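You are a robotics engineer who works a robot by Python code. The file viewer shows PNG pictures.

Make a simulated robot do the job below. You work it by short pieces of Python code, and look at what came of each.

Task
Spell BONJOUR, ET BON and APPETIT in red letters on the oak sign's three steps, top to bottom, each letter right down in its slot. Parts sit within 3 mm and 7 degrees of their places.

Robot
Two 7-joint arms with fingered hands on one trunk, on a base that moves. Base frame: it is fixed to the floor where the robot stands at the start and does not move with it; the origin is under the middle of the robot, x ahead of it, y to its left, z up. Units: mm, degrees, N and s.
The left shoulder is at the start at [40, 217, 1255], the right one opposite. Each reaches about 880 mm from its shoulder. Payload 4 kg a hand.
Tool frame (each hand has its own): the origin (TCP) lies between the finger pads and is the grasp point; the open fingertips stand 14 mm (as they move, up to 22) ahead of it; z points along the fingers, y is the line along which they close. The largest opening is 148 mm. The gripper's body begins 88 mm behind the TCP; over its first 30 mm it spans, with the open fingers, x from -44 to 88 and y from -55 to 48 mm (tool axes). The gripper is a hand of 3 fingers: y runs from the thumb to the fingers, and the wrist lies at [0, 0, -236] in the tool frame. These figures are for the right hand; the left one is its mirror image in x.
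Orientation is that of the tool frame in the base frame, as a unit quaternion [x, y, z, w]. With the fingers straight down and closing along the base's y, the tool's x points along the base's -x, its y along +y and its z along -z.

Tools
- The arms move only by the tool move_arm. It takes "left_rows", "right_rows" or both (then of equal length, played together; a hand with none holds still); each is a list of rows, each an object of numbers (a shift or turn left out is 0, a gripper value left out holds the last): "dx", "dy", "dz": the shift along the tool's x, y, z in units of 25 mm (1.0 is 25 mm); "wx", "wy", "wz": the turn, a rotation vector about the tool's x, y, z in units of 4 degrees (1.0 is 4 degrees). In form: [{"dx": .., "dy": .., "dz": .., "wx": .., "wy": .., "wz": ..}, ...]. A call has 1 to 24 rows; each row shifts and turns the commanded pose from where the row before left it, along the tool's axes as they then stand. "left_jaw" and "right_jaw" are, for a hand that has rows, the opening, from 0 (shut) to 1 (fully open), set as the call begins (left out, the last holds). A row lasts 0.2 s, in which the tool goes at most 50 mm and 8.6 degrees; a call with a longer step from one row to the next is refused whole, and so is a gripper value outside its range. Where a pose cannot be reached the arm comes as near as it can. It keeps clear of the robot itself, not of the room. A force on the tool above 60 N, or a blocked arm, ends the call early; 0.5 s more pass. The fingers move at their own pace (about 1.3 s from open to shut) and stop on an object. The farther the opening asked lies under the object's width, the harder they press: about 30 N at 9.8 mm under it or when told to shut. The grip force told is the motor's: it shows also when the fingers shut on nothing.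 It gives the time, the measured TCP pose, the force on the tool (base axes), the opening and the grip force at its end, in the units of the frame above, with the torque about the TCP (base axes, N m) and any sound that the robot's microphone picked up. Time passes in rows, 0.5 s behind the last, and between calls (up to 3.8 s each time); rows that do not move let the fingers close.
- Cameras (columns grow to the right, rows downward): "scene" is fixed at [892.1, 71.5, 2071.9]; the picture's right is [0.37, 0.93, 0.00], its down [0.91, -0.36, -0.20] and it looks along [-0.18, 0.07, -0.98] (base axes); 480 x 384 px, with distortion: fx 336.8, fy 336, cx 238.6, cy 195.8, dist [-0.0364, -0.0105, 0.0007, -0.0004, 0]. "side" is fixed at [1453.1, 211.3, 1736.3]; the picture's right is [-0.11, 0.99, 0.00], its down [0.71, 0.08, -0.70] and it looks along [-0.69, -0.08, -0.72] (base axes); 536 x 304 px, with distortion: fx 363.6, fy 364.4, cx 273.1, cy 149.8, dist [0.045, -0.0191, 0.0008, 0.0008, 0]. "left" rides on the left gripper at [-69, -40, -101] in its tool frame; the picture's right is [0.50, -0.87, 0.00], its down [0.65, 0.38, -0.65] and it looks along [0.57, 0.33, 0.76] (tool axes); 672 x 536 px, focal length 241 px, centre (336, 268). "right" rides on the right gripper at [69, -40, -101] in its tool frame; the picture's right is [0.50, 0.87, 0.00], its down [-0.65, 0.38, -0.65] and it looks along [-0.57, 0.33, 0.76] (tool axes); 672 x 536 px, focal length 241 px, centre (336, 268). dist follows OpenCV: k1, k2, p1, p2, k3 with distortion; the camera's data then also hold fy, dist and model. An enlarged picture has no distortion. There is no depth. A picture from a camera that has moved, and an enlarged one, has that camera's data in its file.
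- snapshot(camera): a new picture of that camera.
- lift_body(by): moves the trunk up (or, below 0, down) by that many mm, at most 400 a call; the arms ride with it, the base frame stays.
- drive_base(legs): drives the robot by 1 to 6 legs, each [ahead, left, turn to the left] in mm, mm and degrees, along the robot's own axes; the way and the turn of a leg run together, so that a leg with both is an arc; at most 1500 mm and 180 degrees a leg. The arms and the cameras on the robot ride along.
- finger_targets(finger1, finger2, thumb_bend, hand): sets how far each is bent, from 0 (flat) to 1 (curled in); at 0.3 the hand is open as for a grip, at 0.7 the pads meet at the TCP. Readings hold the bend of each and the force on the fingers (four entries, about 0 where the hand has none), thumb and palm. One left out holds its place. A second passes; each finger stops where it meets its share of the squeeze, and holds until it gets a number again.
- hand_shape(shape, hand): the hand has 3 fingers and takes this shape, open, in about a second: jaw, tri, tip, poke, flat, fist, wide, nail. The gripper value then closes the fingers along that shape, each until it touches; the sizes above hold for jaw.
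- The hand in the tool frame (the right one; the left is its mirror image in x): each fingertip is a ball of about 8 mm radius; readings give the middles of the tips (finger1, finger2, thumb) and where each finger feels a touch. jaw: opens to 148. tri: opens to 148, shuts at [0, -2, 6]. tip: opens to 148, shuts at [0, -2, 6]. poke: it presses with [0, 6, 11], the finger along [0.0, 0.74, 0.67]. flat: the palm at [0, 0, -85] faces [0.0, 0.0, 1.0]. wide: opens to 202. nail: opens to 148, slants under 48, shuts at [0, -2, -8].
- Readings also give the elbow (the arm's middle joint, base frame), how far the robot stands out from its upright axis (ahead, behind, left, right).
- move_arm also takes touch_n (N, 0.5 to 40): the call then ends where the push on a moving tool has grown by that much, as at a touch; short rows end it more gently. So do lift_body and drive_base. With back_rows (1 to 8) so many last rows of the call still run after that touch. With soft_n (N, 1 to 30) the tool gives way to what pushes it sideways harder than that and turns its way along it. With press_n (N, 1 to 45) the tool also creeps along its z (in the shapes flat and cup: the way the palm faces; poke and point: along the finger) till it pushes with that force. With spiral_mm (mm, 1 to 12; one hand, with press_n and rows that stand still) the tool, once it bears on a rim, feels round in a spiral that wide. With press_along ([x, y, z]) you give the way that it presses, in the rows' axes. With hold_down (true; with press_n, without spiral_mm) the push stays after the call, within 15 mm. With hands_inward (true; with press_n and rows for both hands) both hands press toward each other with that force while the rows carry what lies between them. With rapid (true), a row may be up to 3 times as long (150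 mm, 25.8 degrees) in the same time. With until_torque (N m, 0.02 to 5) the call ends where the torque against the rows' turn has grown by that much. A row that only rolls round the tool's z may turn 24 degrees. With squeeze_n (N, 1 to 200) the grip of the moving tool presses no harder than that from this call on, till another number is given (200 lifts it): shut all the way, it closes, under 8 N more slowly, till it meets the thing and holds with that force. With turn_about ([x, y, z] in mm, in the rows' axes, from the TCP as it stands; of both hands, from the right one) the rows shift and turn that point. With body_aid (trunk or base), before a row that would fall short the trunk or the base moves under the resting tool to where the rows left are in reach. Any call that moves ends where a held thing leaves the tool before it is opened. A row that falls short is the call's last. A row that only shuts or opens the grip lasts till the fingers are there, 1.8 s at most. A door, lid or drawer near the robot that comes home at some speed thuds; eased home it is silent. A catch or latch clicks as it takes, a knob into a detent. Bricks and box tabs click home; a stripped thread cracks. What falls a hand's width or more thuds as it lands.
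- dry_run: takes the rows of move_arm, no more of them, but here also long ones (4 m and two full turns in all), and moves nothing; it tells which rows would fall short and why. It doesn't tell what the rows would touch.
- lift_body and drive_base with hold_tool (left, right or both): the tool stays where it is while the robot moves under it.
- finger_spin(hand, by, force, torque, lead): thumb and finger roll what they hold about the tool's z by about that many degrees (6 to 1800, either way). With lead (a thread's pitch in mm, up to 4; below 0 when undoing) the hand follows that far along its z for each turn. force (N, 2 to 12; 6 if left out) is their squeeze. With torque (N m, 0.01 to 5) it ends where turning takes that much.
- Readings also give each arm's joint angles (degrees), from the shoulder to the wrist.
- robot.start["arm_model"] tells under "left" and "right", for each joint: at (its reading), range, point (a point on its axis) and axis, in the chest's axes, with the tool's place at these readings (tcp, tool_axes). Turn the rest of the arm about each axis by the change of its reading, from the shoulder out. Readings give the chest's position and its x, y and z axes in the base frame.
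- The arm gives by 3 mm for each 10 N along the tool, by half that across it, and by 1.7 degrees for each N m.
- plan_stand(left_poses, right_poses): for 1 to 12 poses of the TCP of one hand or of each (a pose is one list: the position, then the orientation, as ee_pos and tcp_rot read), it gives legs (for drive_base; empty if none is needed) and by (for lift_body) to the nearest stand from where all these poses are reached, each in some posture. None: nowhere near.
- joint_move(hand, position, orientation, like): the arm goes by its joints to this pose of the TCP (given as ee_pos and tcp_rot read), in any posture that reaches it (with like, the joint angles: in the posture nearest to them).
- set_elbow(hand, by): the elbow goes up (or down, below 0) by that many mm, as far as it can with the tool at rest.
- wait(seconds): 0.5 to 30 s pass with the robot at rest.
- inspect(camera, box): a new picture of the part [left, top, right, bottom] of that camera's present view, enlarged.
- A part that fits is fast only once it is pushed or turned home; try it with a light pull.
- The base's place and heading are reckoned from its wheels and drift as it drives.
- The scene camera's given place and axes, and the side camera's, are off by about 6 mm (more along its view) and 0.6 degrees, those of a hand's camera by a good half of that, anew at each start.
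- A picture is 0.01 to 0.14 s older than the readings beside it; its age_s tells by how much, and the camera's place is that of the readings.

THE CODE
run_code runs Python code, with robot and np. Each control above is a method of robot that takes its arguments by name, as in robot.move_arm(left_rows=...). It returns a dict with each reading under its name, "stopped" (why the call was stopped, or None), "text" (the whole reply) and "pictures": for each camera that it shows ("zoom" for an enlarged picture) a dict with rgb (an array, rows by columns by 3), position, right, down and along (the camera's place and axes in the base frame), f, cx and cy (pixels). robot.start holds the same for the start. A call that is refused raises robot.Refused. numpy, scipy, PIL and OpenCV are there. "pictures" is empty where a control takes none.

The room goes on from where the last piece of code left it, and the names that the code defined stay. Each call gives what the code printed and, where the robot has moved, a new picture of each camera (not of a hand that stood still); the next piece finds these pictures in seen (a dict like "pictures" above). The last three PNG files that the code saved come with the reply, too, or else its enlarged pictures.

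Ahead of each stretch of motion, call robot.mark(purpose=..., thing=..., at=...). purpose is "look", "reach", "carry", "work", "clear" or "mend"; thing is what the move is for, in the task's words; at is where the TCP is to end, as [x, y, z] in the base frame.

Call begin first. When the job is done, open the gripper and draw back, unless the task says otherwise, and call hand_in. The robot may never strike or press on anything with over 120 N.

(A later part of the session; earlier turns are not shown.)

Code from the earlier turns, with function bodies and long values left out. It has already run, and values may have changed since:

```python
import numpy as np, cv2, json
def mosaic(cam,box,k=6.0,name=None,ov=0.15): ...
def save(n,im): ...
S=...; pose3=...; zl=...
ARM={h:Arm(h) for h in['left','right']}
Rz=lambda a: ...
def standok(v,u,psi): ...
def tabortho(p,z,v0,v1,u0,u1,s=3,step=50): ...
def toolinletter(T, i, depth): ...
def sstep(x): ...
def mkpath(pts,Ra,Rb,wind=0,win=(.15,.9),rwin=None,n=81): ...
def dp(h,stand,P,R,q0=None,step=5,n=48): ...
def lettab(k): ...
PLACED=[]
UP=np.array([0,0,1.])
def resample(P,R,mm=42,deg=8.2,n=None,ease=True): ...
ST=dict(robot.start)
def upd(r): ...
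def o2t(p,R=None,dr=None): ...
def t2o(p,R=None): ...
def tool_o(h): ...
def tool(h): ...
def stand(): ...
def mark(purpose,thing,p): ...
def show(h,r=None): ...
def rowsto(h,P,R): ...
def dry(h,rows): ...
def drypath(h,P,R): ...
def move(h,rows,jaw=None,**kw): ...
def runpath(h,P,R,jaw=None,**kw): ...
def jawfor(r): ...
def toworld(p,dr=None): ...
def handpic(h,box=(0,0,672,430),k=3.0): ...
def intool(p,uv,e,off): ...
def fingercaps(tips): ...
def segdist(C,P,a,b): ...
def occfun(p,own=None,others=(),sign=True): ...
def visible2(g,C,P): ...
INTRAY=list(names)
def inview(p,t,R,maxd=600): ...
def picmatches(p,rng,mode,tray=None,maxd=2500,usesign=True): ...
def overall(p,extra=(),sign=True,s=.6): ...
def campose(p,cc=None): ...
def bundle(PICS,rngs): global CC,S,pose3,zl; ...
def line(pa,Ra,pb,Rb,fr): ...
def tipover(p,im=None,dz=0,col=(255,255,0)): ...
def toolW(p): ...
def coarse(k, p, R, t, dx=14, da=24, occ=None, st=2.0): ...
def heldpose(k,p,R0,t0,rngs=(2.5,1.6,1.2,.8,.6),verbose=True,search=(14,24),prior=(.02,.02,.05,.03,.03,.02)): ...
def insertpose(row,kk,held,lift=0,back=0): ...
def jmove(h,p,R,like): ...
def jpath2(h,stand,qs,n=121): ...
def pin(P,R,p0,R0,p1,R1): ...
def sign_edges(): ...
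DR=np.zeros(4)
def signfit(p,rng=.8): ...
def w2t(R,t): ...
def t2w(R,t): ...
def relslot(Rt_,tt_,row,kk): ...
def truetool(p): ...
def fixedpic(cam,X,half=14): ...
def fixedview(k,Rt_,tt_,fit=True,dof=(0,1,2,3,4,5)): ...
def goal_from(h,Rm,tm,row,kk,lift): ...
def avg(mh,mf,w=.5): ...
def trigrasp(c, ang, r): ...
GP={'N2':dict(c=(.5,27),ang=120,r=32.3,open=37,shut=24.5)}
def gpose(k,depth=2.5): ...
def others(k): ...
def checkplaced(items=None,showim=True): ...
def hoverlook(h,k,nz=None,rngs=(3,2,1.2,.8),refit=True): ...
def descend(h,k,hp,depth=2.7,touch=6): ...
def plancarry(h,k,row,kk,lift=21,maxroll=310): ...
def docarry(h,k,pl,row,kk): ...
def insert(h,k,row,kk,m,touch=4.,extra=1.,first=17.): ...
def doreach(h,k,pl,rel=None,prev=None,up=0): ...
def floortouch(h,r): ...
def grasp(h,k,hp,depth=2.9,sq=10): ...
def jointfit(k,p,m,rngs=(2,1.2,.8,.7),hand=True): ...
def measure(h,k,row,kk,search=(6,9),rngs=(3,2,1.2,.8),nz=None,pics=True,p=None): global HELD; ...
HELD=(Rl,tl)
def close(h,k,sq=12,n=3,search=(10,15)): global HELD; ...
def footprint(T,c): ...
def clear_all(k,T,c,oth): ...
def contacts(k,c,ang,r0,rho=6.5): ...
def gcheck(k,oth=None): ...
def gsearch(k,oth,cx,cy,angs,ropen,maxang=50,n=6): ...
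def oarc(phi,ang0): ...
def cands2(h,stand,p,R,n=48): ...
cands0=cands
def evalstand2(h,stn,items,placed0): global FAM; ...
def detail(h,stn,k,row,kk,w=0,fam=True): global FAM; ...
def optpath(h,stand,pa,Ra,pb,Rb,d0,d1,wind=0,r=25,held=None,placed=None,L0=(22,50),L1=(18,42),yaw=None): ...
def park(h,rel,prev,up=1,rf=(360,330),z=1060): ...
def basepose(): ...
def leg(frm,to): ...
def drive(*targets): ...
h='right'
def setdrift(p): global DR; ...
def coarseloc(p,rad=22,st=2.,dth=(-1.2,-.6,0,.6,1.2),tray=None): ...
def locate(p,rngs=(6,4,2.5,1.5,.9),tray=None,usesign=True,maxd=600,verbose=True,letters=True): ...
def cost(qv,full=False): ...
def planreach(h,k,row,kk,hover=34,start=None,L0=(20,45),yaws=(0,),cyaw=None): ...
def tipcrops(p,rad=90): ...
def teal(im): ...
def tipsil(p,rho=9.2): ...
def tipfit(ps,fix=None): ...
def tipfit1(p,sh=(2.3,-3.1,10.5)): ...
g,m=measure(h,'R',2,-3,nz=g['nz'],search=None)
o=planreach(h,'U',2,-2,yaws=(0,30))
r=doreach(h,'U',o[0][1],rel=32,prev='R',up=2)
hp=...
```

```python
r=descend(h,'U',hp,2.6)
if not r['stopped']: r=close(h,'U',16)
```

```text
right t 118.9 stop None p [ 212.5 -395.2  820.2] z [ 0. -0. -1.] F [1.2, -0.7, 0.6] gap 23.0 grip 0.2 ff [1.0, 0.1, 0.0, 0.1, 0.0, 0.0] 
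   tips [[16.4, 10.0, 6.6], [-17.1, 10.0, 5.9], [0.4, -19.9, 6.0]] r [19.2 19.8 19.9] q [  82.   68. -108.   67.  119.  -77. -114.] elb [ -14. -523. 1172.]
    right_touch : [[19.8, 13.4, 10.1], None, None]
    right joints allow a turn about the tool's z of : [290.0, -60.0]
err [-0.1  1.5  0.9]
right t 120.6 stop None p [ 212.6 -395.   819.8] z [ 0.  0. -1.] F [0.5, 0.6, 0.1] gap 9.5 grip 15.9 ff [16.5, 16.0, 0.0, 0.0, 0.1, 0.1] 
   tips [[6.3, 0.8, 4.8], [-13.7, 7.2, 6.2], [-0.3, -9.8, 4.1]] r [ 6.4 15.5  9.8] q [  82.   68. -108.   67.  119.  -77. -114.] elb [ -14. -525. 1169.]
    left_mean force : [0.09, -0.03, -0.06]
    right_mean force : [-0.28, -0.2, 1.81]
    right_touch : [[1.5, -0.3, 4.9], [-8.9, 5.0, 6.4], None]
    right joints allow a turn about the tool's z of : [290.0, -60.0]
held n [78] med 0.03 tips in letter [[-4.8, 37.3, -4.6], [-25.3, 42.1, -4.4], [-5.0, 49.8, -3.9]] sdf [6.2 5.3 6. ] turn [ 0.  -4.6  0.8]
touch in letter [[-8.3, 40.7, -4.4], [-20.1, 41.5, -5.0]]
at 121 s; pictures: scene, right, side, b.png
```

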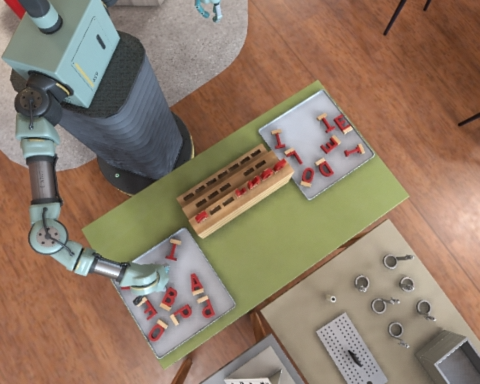

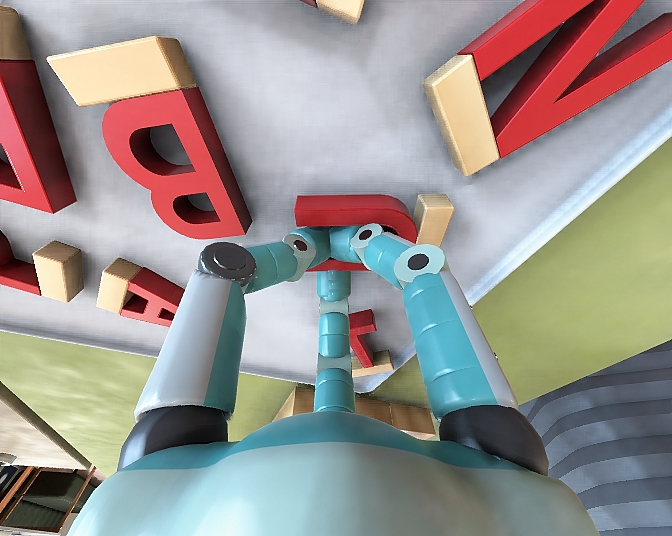

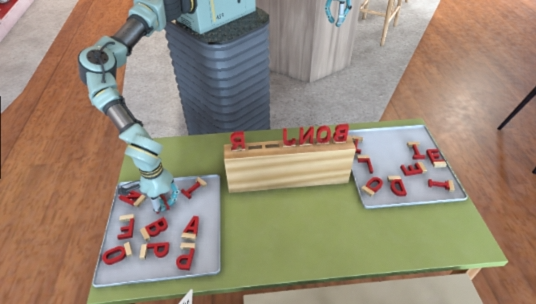

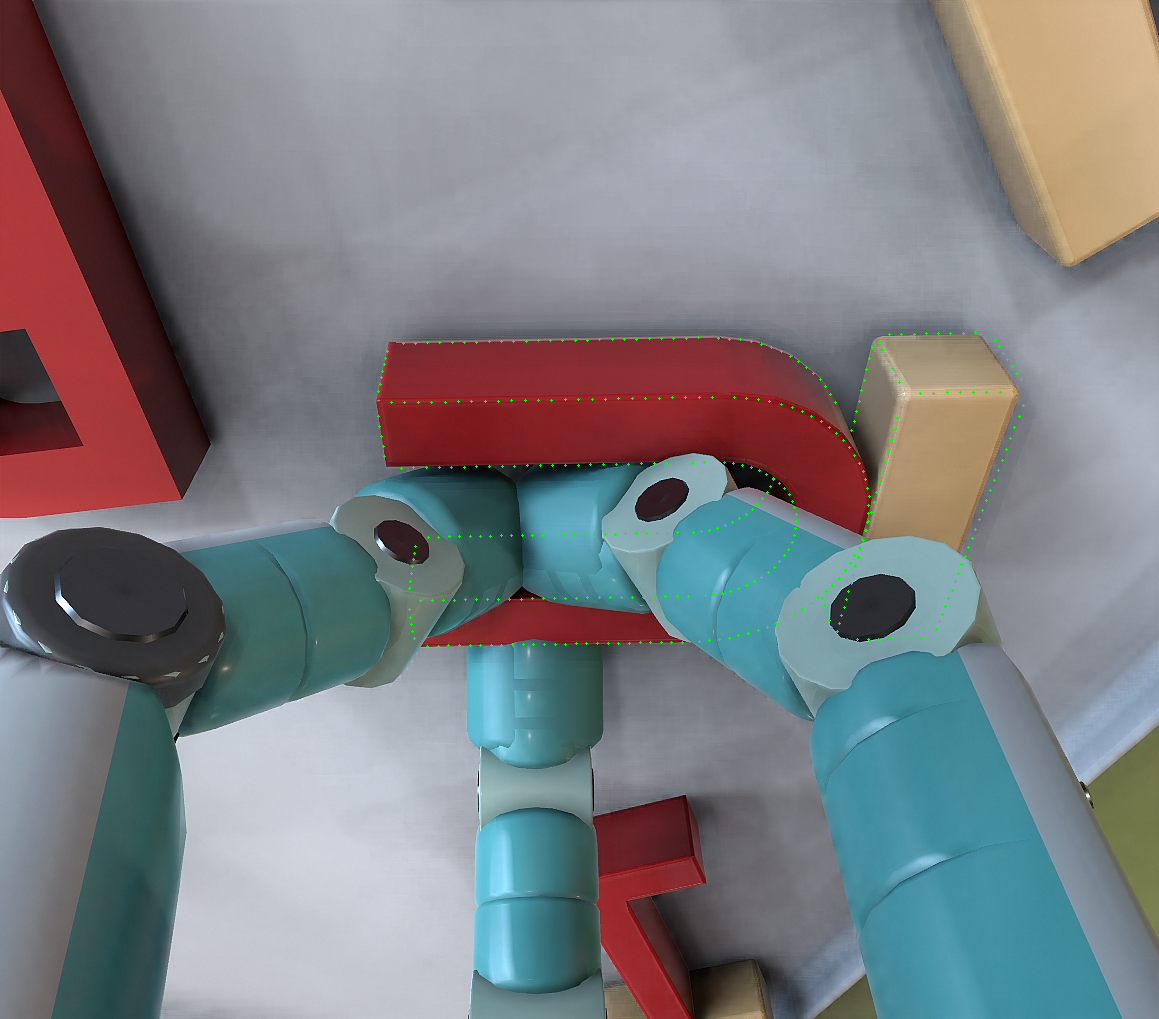

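```python
pl=plancarry(h,'U',2,-2,lift=23)
if pl is not None:
    r=docarry(h,'U',pl,2,-2)
    if not r['stopped']: g,m=measure(h,'U',2,-2)
```

```text
carry roll 18 len 505 m 18 jump 15 viol 2 [  49.   38.  -71.  117.   16. -134.  -17.] dry: None
rows 19 err [ 0.3 -2.  -2.5] [-0.2   0.19  0.02]
right t 125.8 stop None p [ 134.   -94.6 1022.7] z [ 1.    0.08 -0.  ] F [-0.2, 0.4, 0.7] gap 9.5 grip 15.5 ff [0.0, 15.1, 0.0, 0.0, 0.1, 0.0] 
   tips [[6.3, 0.8, 4.8], [-13.7, 7.2, 6.2], [0.1, -9.2, 3.7]] r [ 6.4 15.5  9.2] q [  69.   40.  -98.  118.   45. -153.   17.] elb [   6. -363. 1090.]
    right_touch : [None, [-9.0, 4.4, 5.0], None]
    right joints allow a turn about the tool's z of : [260.0, -230.0]
locate [ 2.48 -0.1   1.22 -0.16 -0.28 -0.12] med 0.099 [] 176
held n [68] med 0.06 tips in letter [[-3.4, 37.1, -5.6], [-23.8, 42.5, -5.8], [-3.2, 48.9, -4.4]] sdf [7.6 3.8 7.8] turn [-0.5  1.1  1.7]
hand cam (array([-0.34, -1.14, 19.04]), array([-1.82,  0.44,  1.3 ]))
joint    (array([ 0.35, -1.11, 19.13]), array([-0.97, -1.08,  0.28])) [70, 167, 230] 0.16
joint    (array([ 0.33, -1.11, 19.05]), array([-0.97, -1.11,  0.34])) [70, 167, 228] 0.15
at 126 s; pictures: scene, right, side, a.png, b.png
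```

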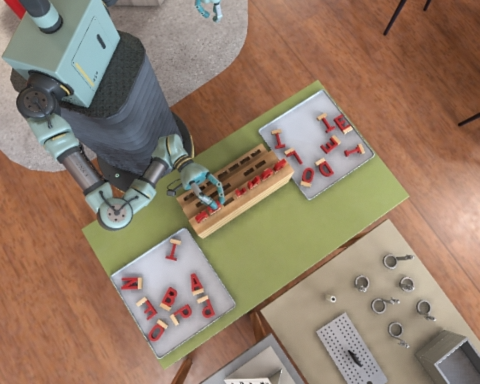

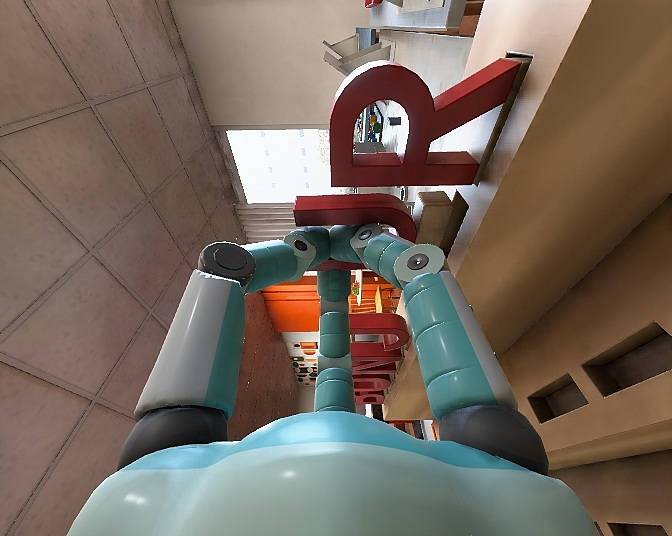

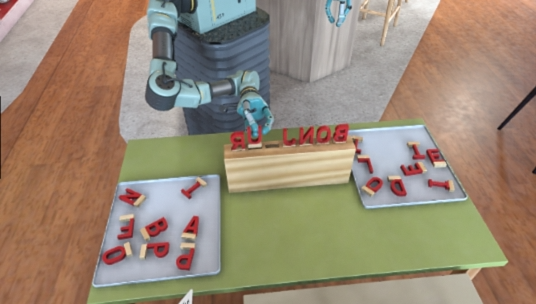

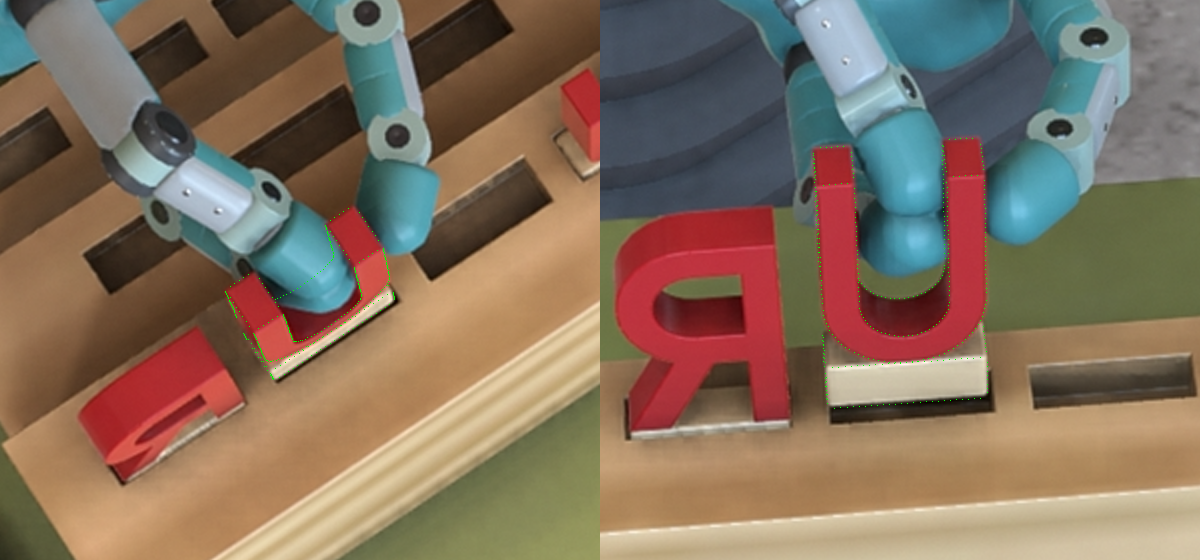

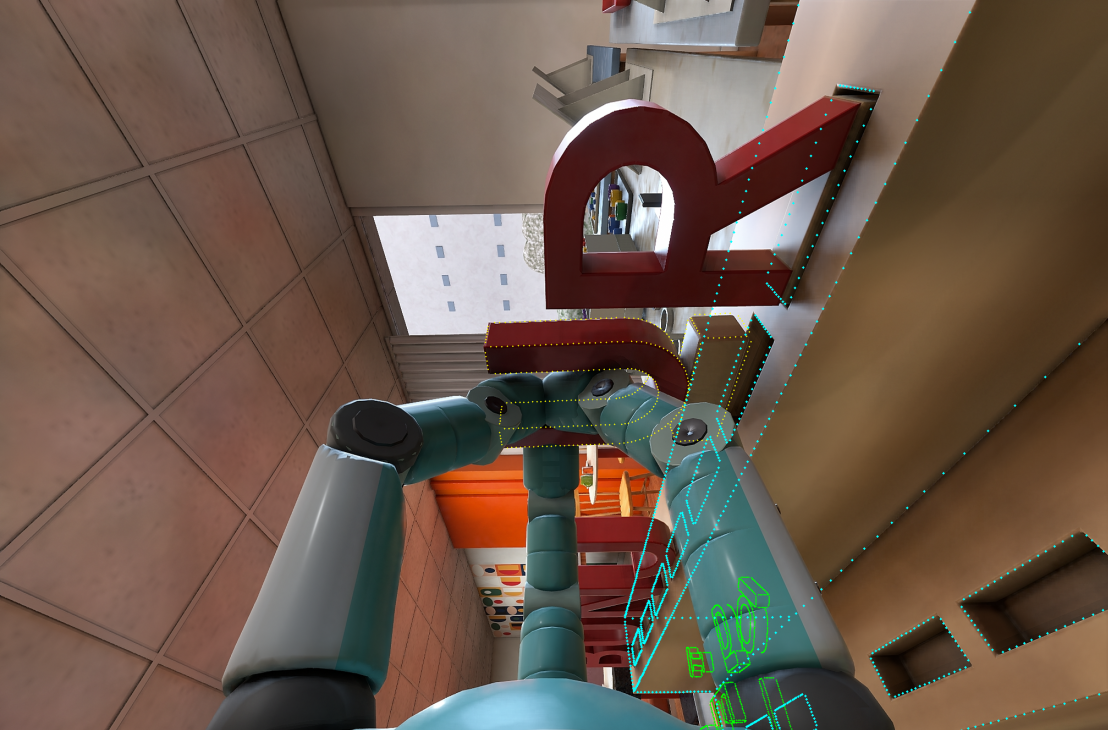

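```python
r=insert(h,'U',2,-2,m)
g,m=measure(h,'U',2,-2,nz=g['nz'],search=None)
```

```text
right t 129.1 stop None p [ 133.5  -93.1 1005.6] z [ 1.    0.08 -0.02] F [1.2, 0.8, 2.4] gap 9.7 grip 15.5 ff [0.0, 16.0, 0.1, 0.0, 0.1, 0.0] 
   tips [[6.3, 0.8, 4.8], [-13.7, 7.2, 6.2], [0.6, -8.9, 4.5]] r [ 6.4 15.5  8.9] q [  68.   40.  -99.  116.   43. -151.   18.] elb [   3. -361. 1083.]
    right_touch : [None, [-8.0, 4.3, 5.3], None]
    right joints allow a turn about the tool's z of : [260.0, -230.0]
left to seat [-1.3  1.4 -0.3]
locate [ 2.38  0.32  2.29 -0.04 -0.06 -0.12] med 0.092 [] 217
held n [72] med 0.09 tips in letter [[-4.6, 36.8, -4.9], [-24.8, 42.5, -5.2], [-4.0, 48.0, -4.5]] sdf [6.4 4.8 7. ] turn [-1.5  1.3  1.7]
hand cam (array([-0.47,  0.28,  1.72]), array([-1.76,  1.51,  1.61]))
joint    (array([-0.02,  0.38,  1.78]), array([-0.5 , -0.38,  0.04])) [76, 134, 186] 0.14
joint    (array([-0.06,  0.4 ,  1.73]), array([-0.46, -0.36,  0.01])) [75, 136, 190] 0.14
at 129 s; pictures: scene, right, side, a.png, b.png
```

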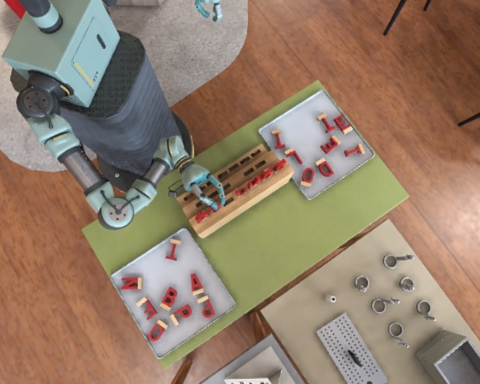

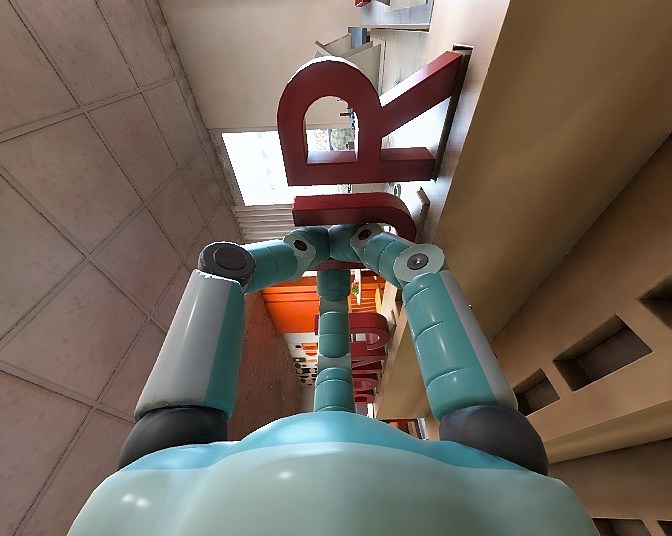

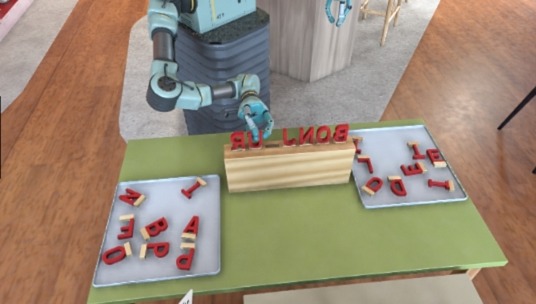

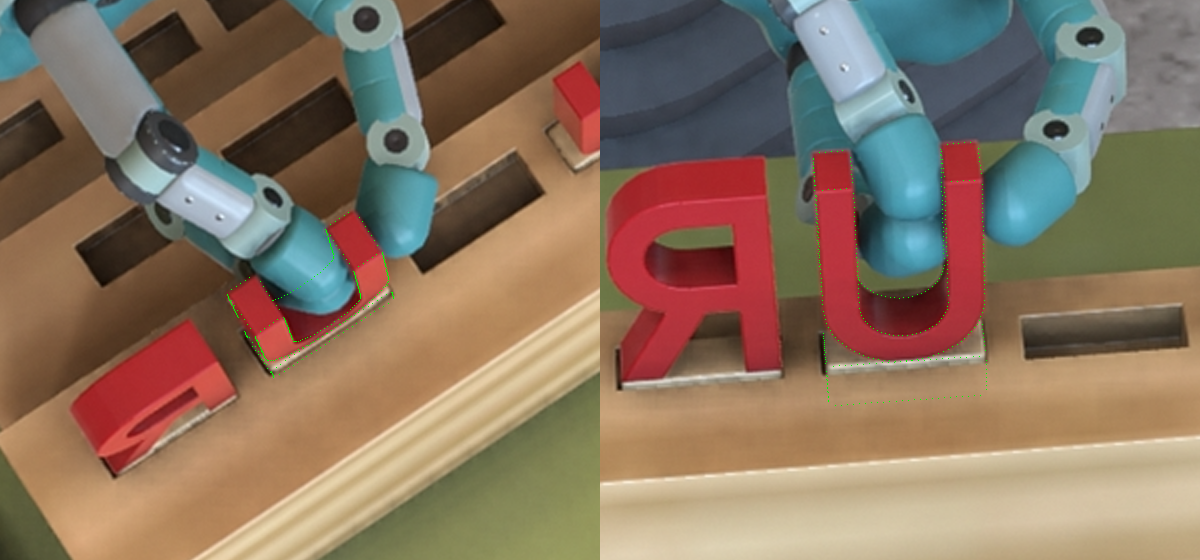

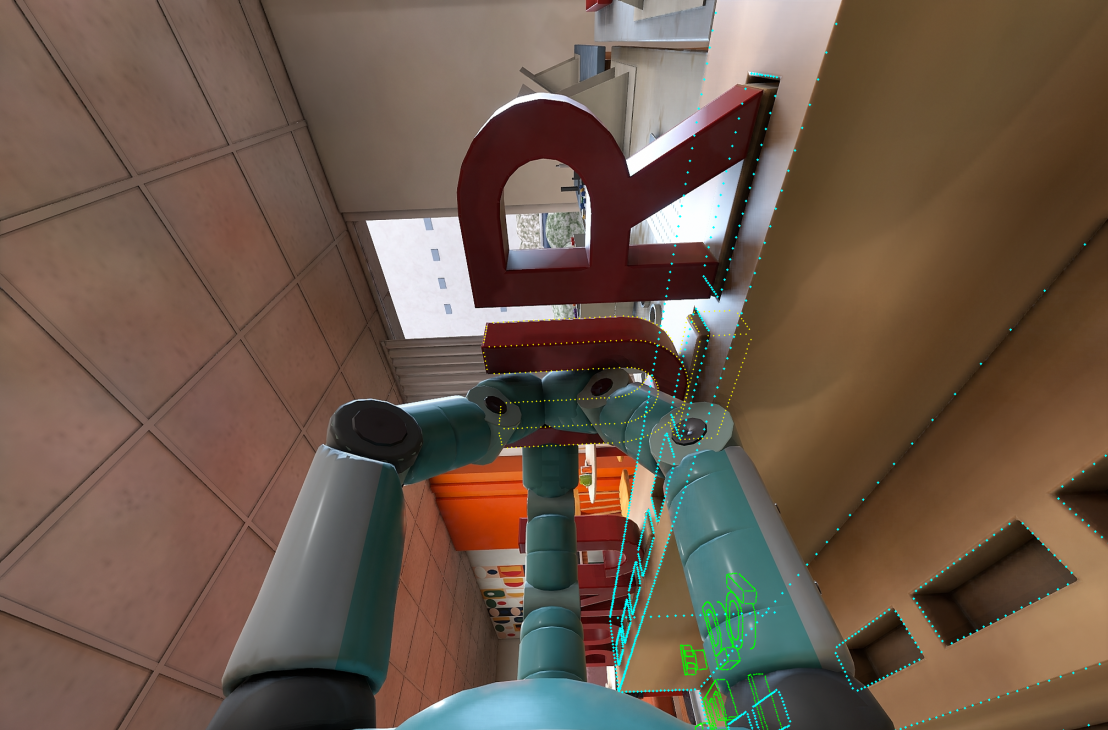

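```python
PLACED.append(('U',2,-2))
for k in INTRAY: print(k,lettab(k)[1].round(1),np.round(pose3[k][2]-S[2],1))
print(S)
```

```text
P1 [ 368.8 -314.1  816.8] -100.5
A [ 324.1 -310.2  816.8] 74.4
P2 [ 365.6 -426.8  816.8] -0.1
O1 [ 356.2 -483.4  816.8] -158.4
B1 [ 306.1 -431.4  816.8] 29.5
F [ 254.4 -498.3  816.8] -85.8
N1 [ 184.5 -476.2  816.8] 147.9
T1 [ 138.  -289.2  816.8] -137.5
I [229.7 507.2 816.8] 163.9
D [191.1 345.2 816.8] -92.4
O2 [220.9 250.5 816.8] 38.4
E1 [147.3 446.4 816.8] -174.8
L [ 89.  270.5 816.8] -94.8
E2 [132.7 517.5 816.8] 87.9
T2 [ 43.8 465.6 816.8] -93.5
T3 [ -5.4 273.3 816.8] -111.4
[538.86 138.23  12.33 802.45 390.    60.    60.    59.    28.2   93.3  158.5   41.4   15.    51.    21.  ]
at 129 s; pictures: none, as the robot has not moved
```

```python
sc=mosaic('scene',(95,215,250,370),k=6,ov=.08); sc['cam']='scene'
def drawgrasp(im,k,g,v1,u1,s,col=(0,255,0),r=None):
    T=trigrasp(g['c'],g['ang'],g['open'] if r is None else r); R,t=lettab(k)
    for F,rad in ((T,8),(footprint(T,np.array(g['c']))[:,1],8)):
        for q in np.c_[F,np.zeros(3)]@R.T+t: cv2.circle(im,(int((u1-q[1])*s),int((v1-q[0])*s)),int(rad*s),col,1)
im=tabortho(sc,zl,100,460,-570,-210,s=3)
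drawgrasp(im,'O1',oarc(0,-60),460,-210,3,(255,255,0)); drawgrasp(im,'O1',oarc(-70,-60),460,-210,3,(0,255,0)); drawgrasp(im,'B1',GP['B1'],460,-210,3); drawgrasp(im,'N1',GP['N1'],460,-210,3)
save('a',im)
for phi in (0,-20,-30,-40,-50,-60,-70,-80):
    GP['O1']=oarc(phi,-60); print(phi,end=' '); gcheck('O1')
GP['O1']=oarc(0,-60)
```

```text
0 O1 open tips [[-15.8, 66.8], [15.8, 66.8], [0.0, 39.5]] own [3.  3.  3.1] tray [ -0.4 -14.8  19.9] contacts [[-11.0, 64.0, 13.0, 37.0], [11.0, 64.0, 13.0, 37.0], [0.0, 45.0, 13.0, 0.0]]
-20 O1 open tips [[-24.0, 59.8], [5.6, 70.6], [0.2, 39.5]] own [3.2 3.2 1.4] tray [  9.8 -15.4  19.8] contacts [[-19.0, 59.0, 13.0, 33.0], [2.0, 66.0, 13.0, 39.0], [-2.0, 44.0, 13.0, 2.0]]
-30 O1 open tips [[-27.0, 55.3], [0.2, 71.1], [0.2, 39.6]] own [3.2 3.2 0.6] tray [ 15.1 -14.   19.7] contacts [[-22.0, 55.0, 13.0, 35.0], [-2.0, 66.0, 13.0, 33.0], [-2.0, 44.0, 13.0, 2.0]]
-40 O1 open tips [[-29.3, 50.4], [-5.2, 70.7], [0.3, 39.6]] own [ 3.2  3.1 -0.1] tray [ 20.5 -11.7  19.7] contacts [[-24.0, 51.0, 13.0, 37.0], [-7.0, 65.0, 13.0, 33.0], [-3.0, 43.0, 13.0, 1.0]]
-50 O1 open tips [[-30.7, 45.2], [-10.4, 69.3], [0.4, 39.7]] own [ 3.2  3.1 -0.7] tray [25.9 -8.4 19.6] contacts [[-25.0, 47.0, 12.0, 37.0], [-11.0, 64.0, 13.0, 33.0], [-3.0, 43.0, 13.0, 0.0]]
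-60 O1 open tips [[-31.1, 39.8], [-15.3, 67.0], [0.4, 39.8]] own [ 3.1  3.  -1.2] tray [31.1 -4.3 19.5] contacts [[-26.0, 43.0, 12.0, 37.0], [-15.0, 62.0, 13.0, 37.0], [-4.0, 42.0, 13.0, 0.0]]
-70 O1 open tips [[-30.6, 34.4], [-19.8, 64.0], [0.5, 39.8]] own [ 2.6  3.1 -1.6] tray [35.9  0.6 19.3] contacts [[-26.0, 38.0, 13.0, 40.0], [-19.0, 59.0, 13.0, 39.0], [-4.0, 42.0, 13.0, 0.0]]
-80 O1 open tips [[-29.1, 29.1], [-23.7, 60.2], [0.5, 39.9]] own [ 1.1  3.2 -1.8] tray [40.2  6.  18.4] contacts [[-26.0, 32.0, 14.0, 50.0], [-22.0, 55.0, 13.0, 37.0], [-5.0, 41.0, 13.0, 1.0]]
at 129 s; pictures: a.png
```

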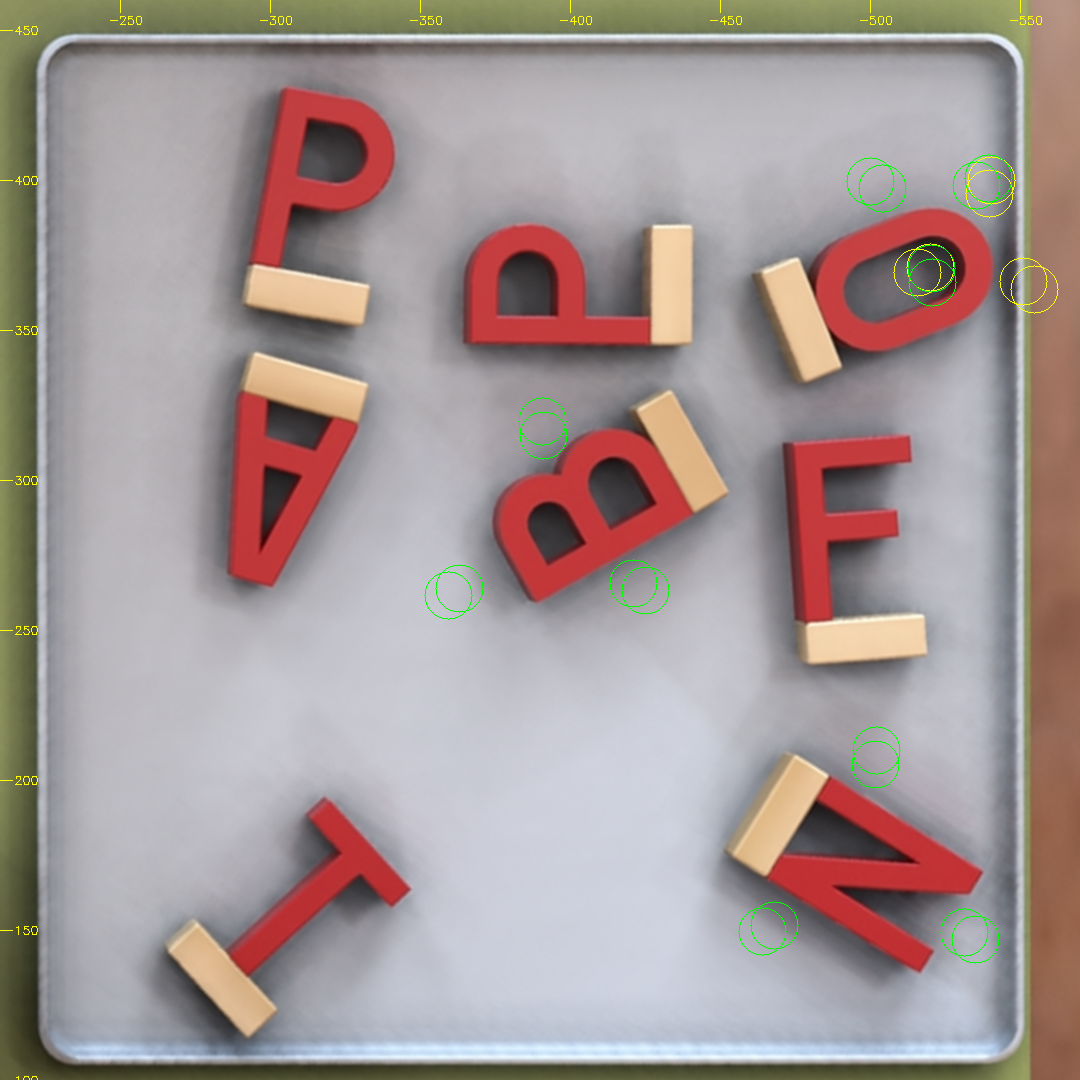

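```python
YAW=30; print(stand())
pl0=PLACED+[('O1',2,-1)]
for stn in [(-505,-218,38,1200),(-500,-240,45,1200),(-500,-240,45,1230),(-520,-240,45,1200),(-520,-220,40,1200),(-520,-260,50,1200),(-540,-200,35,1200),(-490,-260,45,1200),(-510,-280,55,1200)]:
    evalstand2('right',stn,[('B1',1,-.5),('N1',1,-2.5)],pl0)
```

```text
(np.float64(-505.2842792046647), np.float64(-219.50002450689658), np.float64(38.2210799838864), np.float64(1199.8))
(-505, -218, 38, 1200) B1: m8 j25 roll-240 q7 98>-51 | N1: m3 j30 roll-122 q7 -7>-48
(-500, -240, 45, 1200) B1: m6 j30 roll-240 q7 112>-57 | N1: m13 j43 roll-122 q7 -6>-52
(-500, -240, 45, 1230) B1: m16 j32 roll-240 q7 107>-55 | N1: m2 j28 roll-122 q7 -6>-50
(-520, -240, 45, 1200) B1: m11 j25 roll-240 q7 101>-49 | N1: m19 j40 roll-122 q7 -1>-45
(-520, -220, 40, 1200) B1: - | N1: m19 j35 roll-122 q7 0>-49
(-520, -260, 50, 1200) B1: m11 j32 roll-240 q7 108>-57 | N1: m13 j30 roll-122 q7 -4>-52
(-540, -200, 35, 1200) B1: - | N1: m19 j18 roll-122 q7 -5>-80
(-490, -260, 45, 1200) B1: m5 j41 roll-240 q7 118>-55 | N1: -
(-510, -280, 55, 1200) B1: m6 j40 roll-240 q7 115>-53 | N1: m15 j39 roll-122 q7 -4>-47
at 129 s; pictures: none, as the robot has not moved
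```

```python
GP['B1']['ang']=-122; GP['N1']['ang']=-120
for stn in [(-505,-218,38,1200),(-500,-240,45,1200),(-500,-240,45,1230),(-520,-240,45,1200),(-520,-250,47,1215),(-520,-260,50,1200),(-510,-280,55,1200)]:
    evalstand2('right',stn,[('B1',1,-.5),('N1',1,-2.5)],pl0)
print(ARM['right'].lim)
```

```text
(-505, -218, 38, 1200) B1: m8 j25 roll-240 q7 -21>-159 | N1: m3 j30 roll-122 q7 -127>-155
(-500, -240, 45, 1200) B1: m5 j30 roll-240 q7 -7>-165 | N1: m10 j43 roll-122 q7 -126>-159
(-500, -240, 45, 1230) B1: m9 j24 roll-240 q7 -12>-152 | N1: m2 j28 roll-122 q7 -126>-159
(-520, -240, 45, 1200) B1: m8 j25 roll-240 q7 -18>-157 | N1: m8 j40 roll-122 q7 -121>-151
(-520, -250, 47, 1215) B1: m9 j25 roll-240 q7 -18>-156 | N1: m11 j40 roll-122 q7 -120>-149
(-520, -260, 50, 1200) B1: m5 j24 roll-240 q7 -11>-153 | N1: m11 j30 roll-122 q7 -124>-160
(-510, -280, 55, 1200) B1: m6 j40 roll-240 q7 -5>-161 | N1: m9 j39 roll-122 q7 -124>-151
[[ -66.  170.]
 [ -23.  147.]
 [-147.  147.]
 [   2.  144.]
 [-164.  164.]
 [-164.  164.]
 [-172.  172.]]
at 129 s; pictures: none, as the robot has not moved
```

```python
GP['B1']['ang']=-2; GP['N1']['ang']=0
def tabpose(v,u,th):
    w=Rz(S[2])@[v,u,0]+[S[0],S[1],0]; return np.array([w[0],w[1],th+S[2]])
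print(tabpose(*lettab('O1')[1][:2],pose3['O1'][2]-S[2]),pose3['O1'])
Ra,ta=lettab('O1'); piv=ta+Ra@[0,-11,0]; arc0=ta+Ra@[0,40,0]; print(piv,arc0,np.degrees(np.arctan2(Ra[1,1],Ra[0,1])))
def otool(arc,hd,ang0,depth=2.6):
    # tool pose with the inner finger at arc and the hand's heading hd (table angle from the arc centre to the TCP)
    pt,Rt=toolinletter(trigrasp((0,57.7),ang0,14.6),0,depth); R=Rz(hd-90); return np.r_[arc[:2],zl]+R@(pt-[0,40,0]),R@Rt
for ang0 in(-60,60,180):
  for stn in [(-430,-380,45,1200),(-440,-360,45,1200),(-450,-380,45,1200),(-450,-340,45,1200),(-430,-340,45,1200),(-460,-400,45,1200),(-440,-380,45,1170)]:
    out=[]
    for arc,hd in((arc0,6.6),((392,-497),-32)):
        p_,R_=otool(np.array(arc),hd,ang0); Q,m_,E=cands0('right',stn,p_,R_); ok=(Q[:,2]<15)&(Q[:,5]<0) if len(Q) else []
        if len(Q) and ok.any(): j=np.argmax(np.where(ok,m_,-99)); out.append((round(m_[j]),Q[j].round().tolist()))
        else: out.append(None)
    print(ang0,stn,standok(*stn[:3]),out)
```

```text
[ 990.13 -257.91 -146.05] [ 990.13 -257.91 -146.05]
[ 352.18 -473.17  816.83] [ 370.96 -520.59  816.83] -68.38602657751335
-60 (-430, -380, 45, 1200) True [None, None]
-60 (-440, -360, 45, 1200) True [None, None]
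-60 (-450, -380, 45, 1200) True [None, None]
-60 (-450, -340, 45, 1200) True [None, None]
-60 (-430, -340, 45, 1200) True [None, None]
-60 (-460, -400, 45, 1200) True [None, None]
-60 (-440, -380, 45, 1170) True [None, None]
60 (-430, -380, 45, 1200) True [None, None]
60 (-440, -360, 45, 1200) True [None, None]
60 (-450, -380, 45, 1200) True [None, None]
60 (-450, -340, 45, 1200) True [None, None]
60 (-430, -340, 45, 1200) True [None, None]
60 (-460, -400, 45, 1200) True [None, None]
60 (-440, -380, 45, 1170) True [None, None]
180 (-430, -380, 45, 1200) True [None, None]
180 (-440, -360, 45, 1200) True [None, None]
180 (-450, -380, 45, 1200) True [None, None]
180 (-450, -340, 45, 1200) True [None, None]
180 (-430, -340, 45, 1200) True [None, None]
180 (-460, -400, 45, 1200) True [None, None]
180 (-440, -380, 45, 1170) True [None, None]
at 129 s; pictures: none, as the robot has not moved
```

```python
for ang0 in(-60,60):
  for stn in [(-410,-340,45,1200),(-400,-320,45,1200),(-390,-300,45,1200),(-390,-340,45,1200),(-400,-360,45,1200),(-410,-340,55,1200),(-400,-300,55,1200),(-380,-280,45,1200)]:
    out=[]
    for arc,hd in((arc0,6.6),((392,-497),-32)):
        p_,R_=otool(np.array(arc),hd,ang0); Q,m_,E=cands0('right',stn,p_,R_); ok=(Q[:,2]<15)&(Q[:,5]<0) if len(Q) else []
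        if len(Q) and ok.any(): j=np.argmax(np.where(ok,m_,-99)); out.append((round(m_[j]),Q[j].round().tolist()))
        else: out.append(None)
    print(ang0,stn,standok(*stn[:3]),out)
print(ST.keys()); print({k:v for k,v in ST.items() if 'stand' in k or 'out' in k or 'elbow' in k})
```

```text
-60 (-410, -340, 45, 1200) True [(13, [58.0, 58.0, -50.0, 28.0, 101.0, -98.0, 155.0]), None]
-60 (-400, -320, 45, 1200) True [(21, [78.0, 65.0, -111.0, 36.0, 136.0, -80.0, 149.0]), None]
-60 (-390, -300, 45, 1200) True [(23, [79.0, 69.0, -112.0, 41.0, 135.0, -78.0, 149.0]), (2, [53.0, 57.0, -30.0, 27.0, 89.0, -102.0, -170.0])]
-60 (-390, -340, 45, 1200) True [(20, [86.0, 65.0, -127.0, 44.0, 140.0, -73.0, 151.0]), (8, [54.0, 55.0, -32.0, 31.0, 90.0, -104.0, -164.0])]
-60 (-400, -360, 45, 1200) True [(21, [84.0, 61.0, -124.0, 39.0, 142.0, -76.0, 151.0]), (1, [63.0, 50.0, -40.0, 17.0, 87.0, -99.0, -171.0])]
-60 (-410, -340, 55, 1200) True [(23, [80.0, 77.0, -120.0, 42.0, 141.0, -74.0, 147.0]), (3, [41.0, 64.0, -17.0, 28.0, 89.0, -103.0, -169.0])]
-60 (-400, -300, 55, 1200) True [(25, [62.0, 82.0, -95.0, 44.0, 134.0, -77.0, 147.0]), (2, [30.0, 67.0, -5.0, 32.0, 90.0, -104.0, -170.0])]
-60 (-380, -280, 45, 1200) True [(23, [79.0, 72.0, -113.0, 46.0, 133.0, -76.0, 149.0]), (5, [46.0, 60.0, -24.0, 34.0, 90.0, -105.0, -167.0])]
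60 (-410, -340, 45, 1200) True [(13, [58.0, 58.0, -50.0, 28.0, 101.0, -98.0, -86.0]), None]
60 (-400, -320, 45, 1200) True [(21, [52.0, 62.0, -44.0, 36.0, 102.0, -99.0, -83.0]), None]
60 (-390, -300, 45, 1200) True [(26, [45.0, 65.0, -38.0, 41.0, 102.0, -100.0, -81.0]), (12, [57.0, 60.0, -48.0, 27.0, 101.0, -98.0, -50.0])]
60 (-390, -340, 45, 1200) True [(29, [48.0, 63.0, -42.0, 44.0, 102.0, -101.0, -76.0]), (16, [58.0, 58.0, -50.0, 31.0, 101.0, -98.0, -44.0])]
60 (-400, -360, 45, 1200) True [(24, [54.0, 60.0, -48.0, 39.0, 102.0, -100.0, -77.0]), (2, [65.0, 51.0, -56.0, 17.0, 101.0, -96.0, -51.0])]
60 (-410, -340, 55, 1200) True [(27, [26.0, 71.0, -18.0, 42.0, 102.0, -101.0, -80.0]), (13, [45.0, 67.0, -35.0, 28.0, 101.0, -98.0, -49.0])]
60 (-400, -300, 55, 1200) True [(29, [12.0, 72.0, -4.0, 44.0, 102.0, -101.0, -83.0]), (17, [32.0, 70.0, -22.0, 32.0, 101.0, -99.0, -50.0])]
60 (-380, -280, 45, 1200) True [(31, [38.0, 67.0, -31.0, 46.0, 102.0, -101.0, -81.0]), (19, [50.0, 63.0, -42.0, 34.0, 102.0, -99.0, -48.0])]
dict_keys(['stopped', 'text', 't', 'left_ee_pos', 'left_tcp_rot', 'left_wrist_force', 'left_torque', 'left_finger_gap', 'left_gripper_force', 'left_shape', 'left_bend', 'left_finger forces', 'left_fingertips', 'left_joint angles', 'left_elbow', 'right_ee_pos', 'right_tcp_rot', 'right_wrist_force', 'right_torque', 'right_finger_gap', 'right_gripper_force', 'right_shape', 'right_bend', 'right_finger forces', 'right_fingertips', 'right_joint angles', 'right_elbow', 'trunk travel left (down, up)', 'robot x, y, heading', 'stands out', 'chest position', 'chest axes', 'pictures', 'arm_model', "left joints allow a turn about the tool's z of", 'a touch in row 5; it went on from row 14', 'left_mean force', 'left_touch', 'right_mean force', 'stopped in row 13 (left hand)',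 'stopped in row 9 (left hand)', 'stopped in row 14 (left hand)', "right joints allow a turn about the tool's z of", 'right_touch'])
{'left_elbow': [-213.8, 312.9, 1218.0], 'right_elbow': [618.3, -207.3, 1083.1], 'stands out': [608.0, 276.0, 618.0, 494.0], "left joints allow a turn about the tool's z of": [190.0, -200.0], "right joints allow a turn about the tool's z of": [260.0, -230.0]}
at 129 s; pictures: none, as the robot has not moved
```

```python
def viastand(p,R,frm,to):
    # pose that, held while the robot goes from stand frm to stand to, becomes (p,R)
    M=Rz(frm[2]-to[2]); return np.array([frm[0],frm[1],0])+M@(p-[to[0],to[1],0]),M@R
def planto(h,pt,Rt,r,start=None,yaws=(0,30),L0=(20,45),held=None,end=None,L1=(10,25),maxroll=310):
    start=np.array([-1,0,0.]) if start is None else np.array(start,float); p0,R0=tool(h); stn=stand(); q0=np.array(ST[h+'_joint angles']); r1=mkpath([p0,pt],R0,Rt,0,n=2)[2]; o=[]
    for w in(-1,0,1):
        for yw in yaws:
            if abs(r1+360*w)>maxroll: continue
            pl=optpath(h,stn,p0,R0,pt,Rt,start,UP if end is None else end,w,r=r,L0=L0,L1=L1,yaw=yw,held=held); d=dp(h,stn,pl['P'],pl['R'],q0=q0,step=10)
            if d: o.append((d['cost']+2*abs(pl['roll']),pl,d,yw))
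    o.sort(key=lambda x:x[0]); out=None
    for c,pl,d,yw in o[:4]:
        dr=drypath(h,pl['P'],pl['R']); print('cost %d yaw %d roll %d len %d m %d jump %d viol %.0f'%(c,yw,pl['roll'],pl['len'],d['m'],d['jump'],pl['viol']),d['q'][-1].round(),'dry:',dr)
        if dr is None and d['jump']<60: out=pl; break
    return out
def doreach(h,k,pl,rel=None,prev=None,up=0,side=0,ropen=None):
    Pr,Rr=resample(pl['P'],pl['R']); ro=ropen or GP[k]['open']; jo=jawfor(ro); p0,R0=tool(h); sh=np.array([0,side,up],float)
    if rel is not None:
        Pr=Pr+np.outer(np.clip(np.linspace(1.6,-.6,len(Pr)),0,1),sh); Pr=np.vstack([p0+sh*.6,p0+sh,Pr]); Rr=np.concatenate([[R0,R0],Rr])
    rows=rowsto(h,Pr,Rr)
    if rel is not None:
        n=len(rows); same=abs(rel-ro)<=1.3; c=n if (same and n<=24) else max(6,n-24)
        if n>34: c=n//2
        if c==n: mark('reach','letter '+k[0],Pr[-1])
        else: mark('clear','letter '+prev[0],Pr[c-1])
        r=move(h,rows[:c],jo if same else jawfor(rel)); rows=rows[c:]
        if r['stopped']: show(h,r); return r
    while rows:
        mark('reach','letter '+k[0],Pr[-1]); c=len(rows) if len(rows)<=24 else len(rows)//2
        r=move(h,rows[:c],jo); rows=rows[c:]
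        if r['stopped']: break
    show(h,r); print('err',(tool(h)[0]-Pr[-1]).round(1)); return r
STO=(-378,-292,45,1200); print(standok(*STO[:3]))
pO,RO=otool(arc0,6.6,60); pv,Rv=viastand(pO+[0,0,52],RO,stand(),STO); print(pO,pv)
pl=planto(h,pv,Rv,19)
Rl,tl=HELD; print('TCP in letter',(-Rl.T@tl).round(1))
```

```text
True
[ 388.54 -518.55  819.43] [ 229.16 -534.95  871.43]
cost 8474 yaw 30 roll 33 len 530 m 14 jump 21 viol 3 [  34.   62.   -3.   53.   95. -125.  -68.] dry: None
TCP in letter [-10.1  40.8  -0.9]
at 129 s; pictures: scene, side
```

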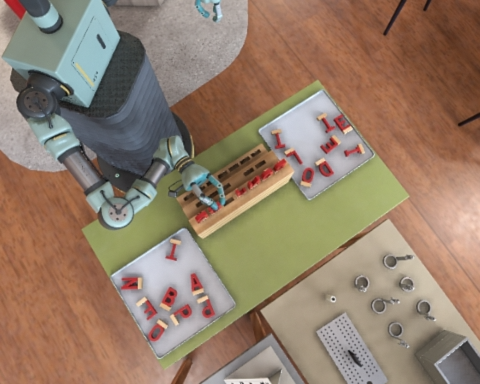

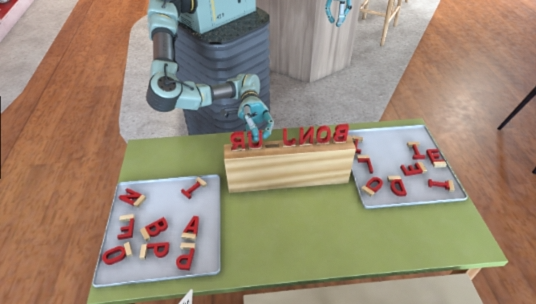

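```python
r=doreach(h,'O1',pl,rel=19,prev='U',up=0,side=1.2,ropen=19)
if not r['stopped']:
    mark('reach','letter O',pO+[0,0,52]); r=drive(STO[:3])
checkplaced()
def relocate(h):
    p=handpic(h,(0,0,672,536),3); p['dr']=DR.copy(); coarseloc(p); setdrift(p); locate(p,(2.5,1.5,.9),maxd=900); setdrift(p); return p
hp=relocate(h); save('a',overall(hp,s=.5)); print(tool(h)[0],stand())
```

```text
right t 135.6 stop None p [ 226.5 -533.5  868.4] z [-0.  0. -1.] F [-0.3, -0.2, 0.7] gap 22.8 grip 0.0 ff [0.0, 0.0, 0.0, 0.0, 0.1, 0.0] 
   tips [[16.2, 10.0, 6.0], [-17.4, 9.0, 6.2], [-0.4, -19.4, 6.0]] r [19.  19.6 19.4] q [ 63.  77. -73.  55. 119. -94. -76.] elb [ -47. -577. 1160.]
    right joints allow a turn about the tool's z of : [250.0, -90.0]
err [-2.7  1.5 -3. ]
legs [[48.0, -140.0, 7.0]] -> [-377.4 -291.2   45.  1203. ] None
placed U [0.1 0.6 1.7] [ 0.1 -0.3 -0.4] [270, 260] 0.12
coarse (np.float64(4.160372453823258), 0, array([2., 0., 0.]), np.float64(2.2196520505704216)) 759
drift [ 0.77 -1.28  0.   -0.48] nz [-0. -0. -0.  0. -0.  0.]
locate [ 0.54  0.75  1.31  0.06  0.09 -0.02] med 0.154 [('P1', 243), ('P2', 221), ('O1', 187), ('F', 297), ('N1', 99), ('T1', 233)] 43
drift [-0.07 -1.17  0.   -0.41] nz [-0.1  -0.25  0.44  0.06  0.04  0.04]
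[ 383.97 -515.76  868.  ] (np.float64(-379.791481404265), np.float64(-290.22466990998595), np.float64(45.03478886244325), np.float64(1203.0000000000002))
at 138 s; pictures: scene, right, left, side, c.png, a.png
```

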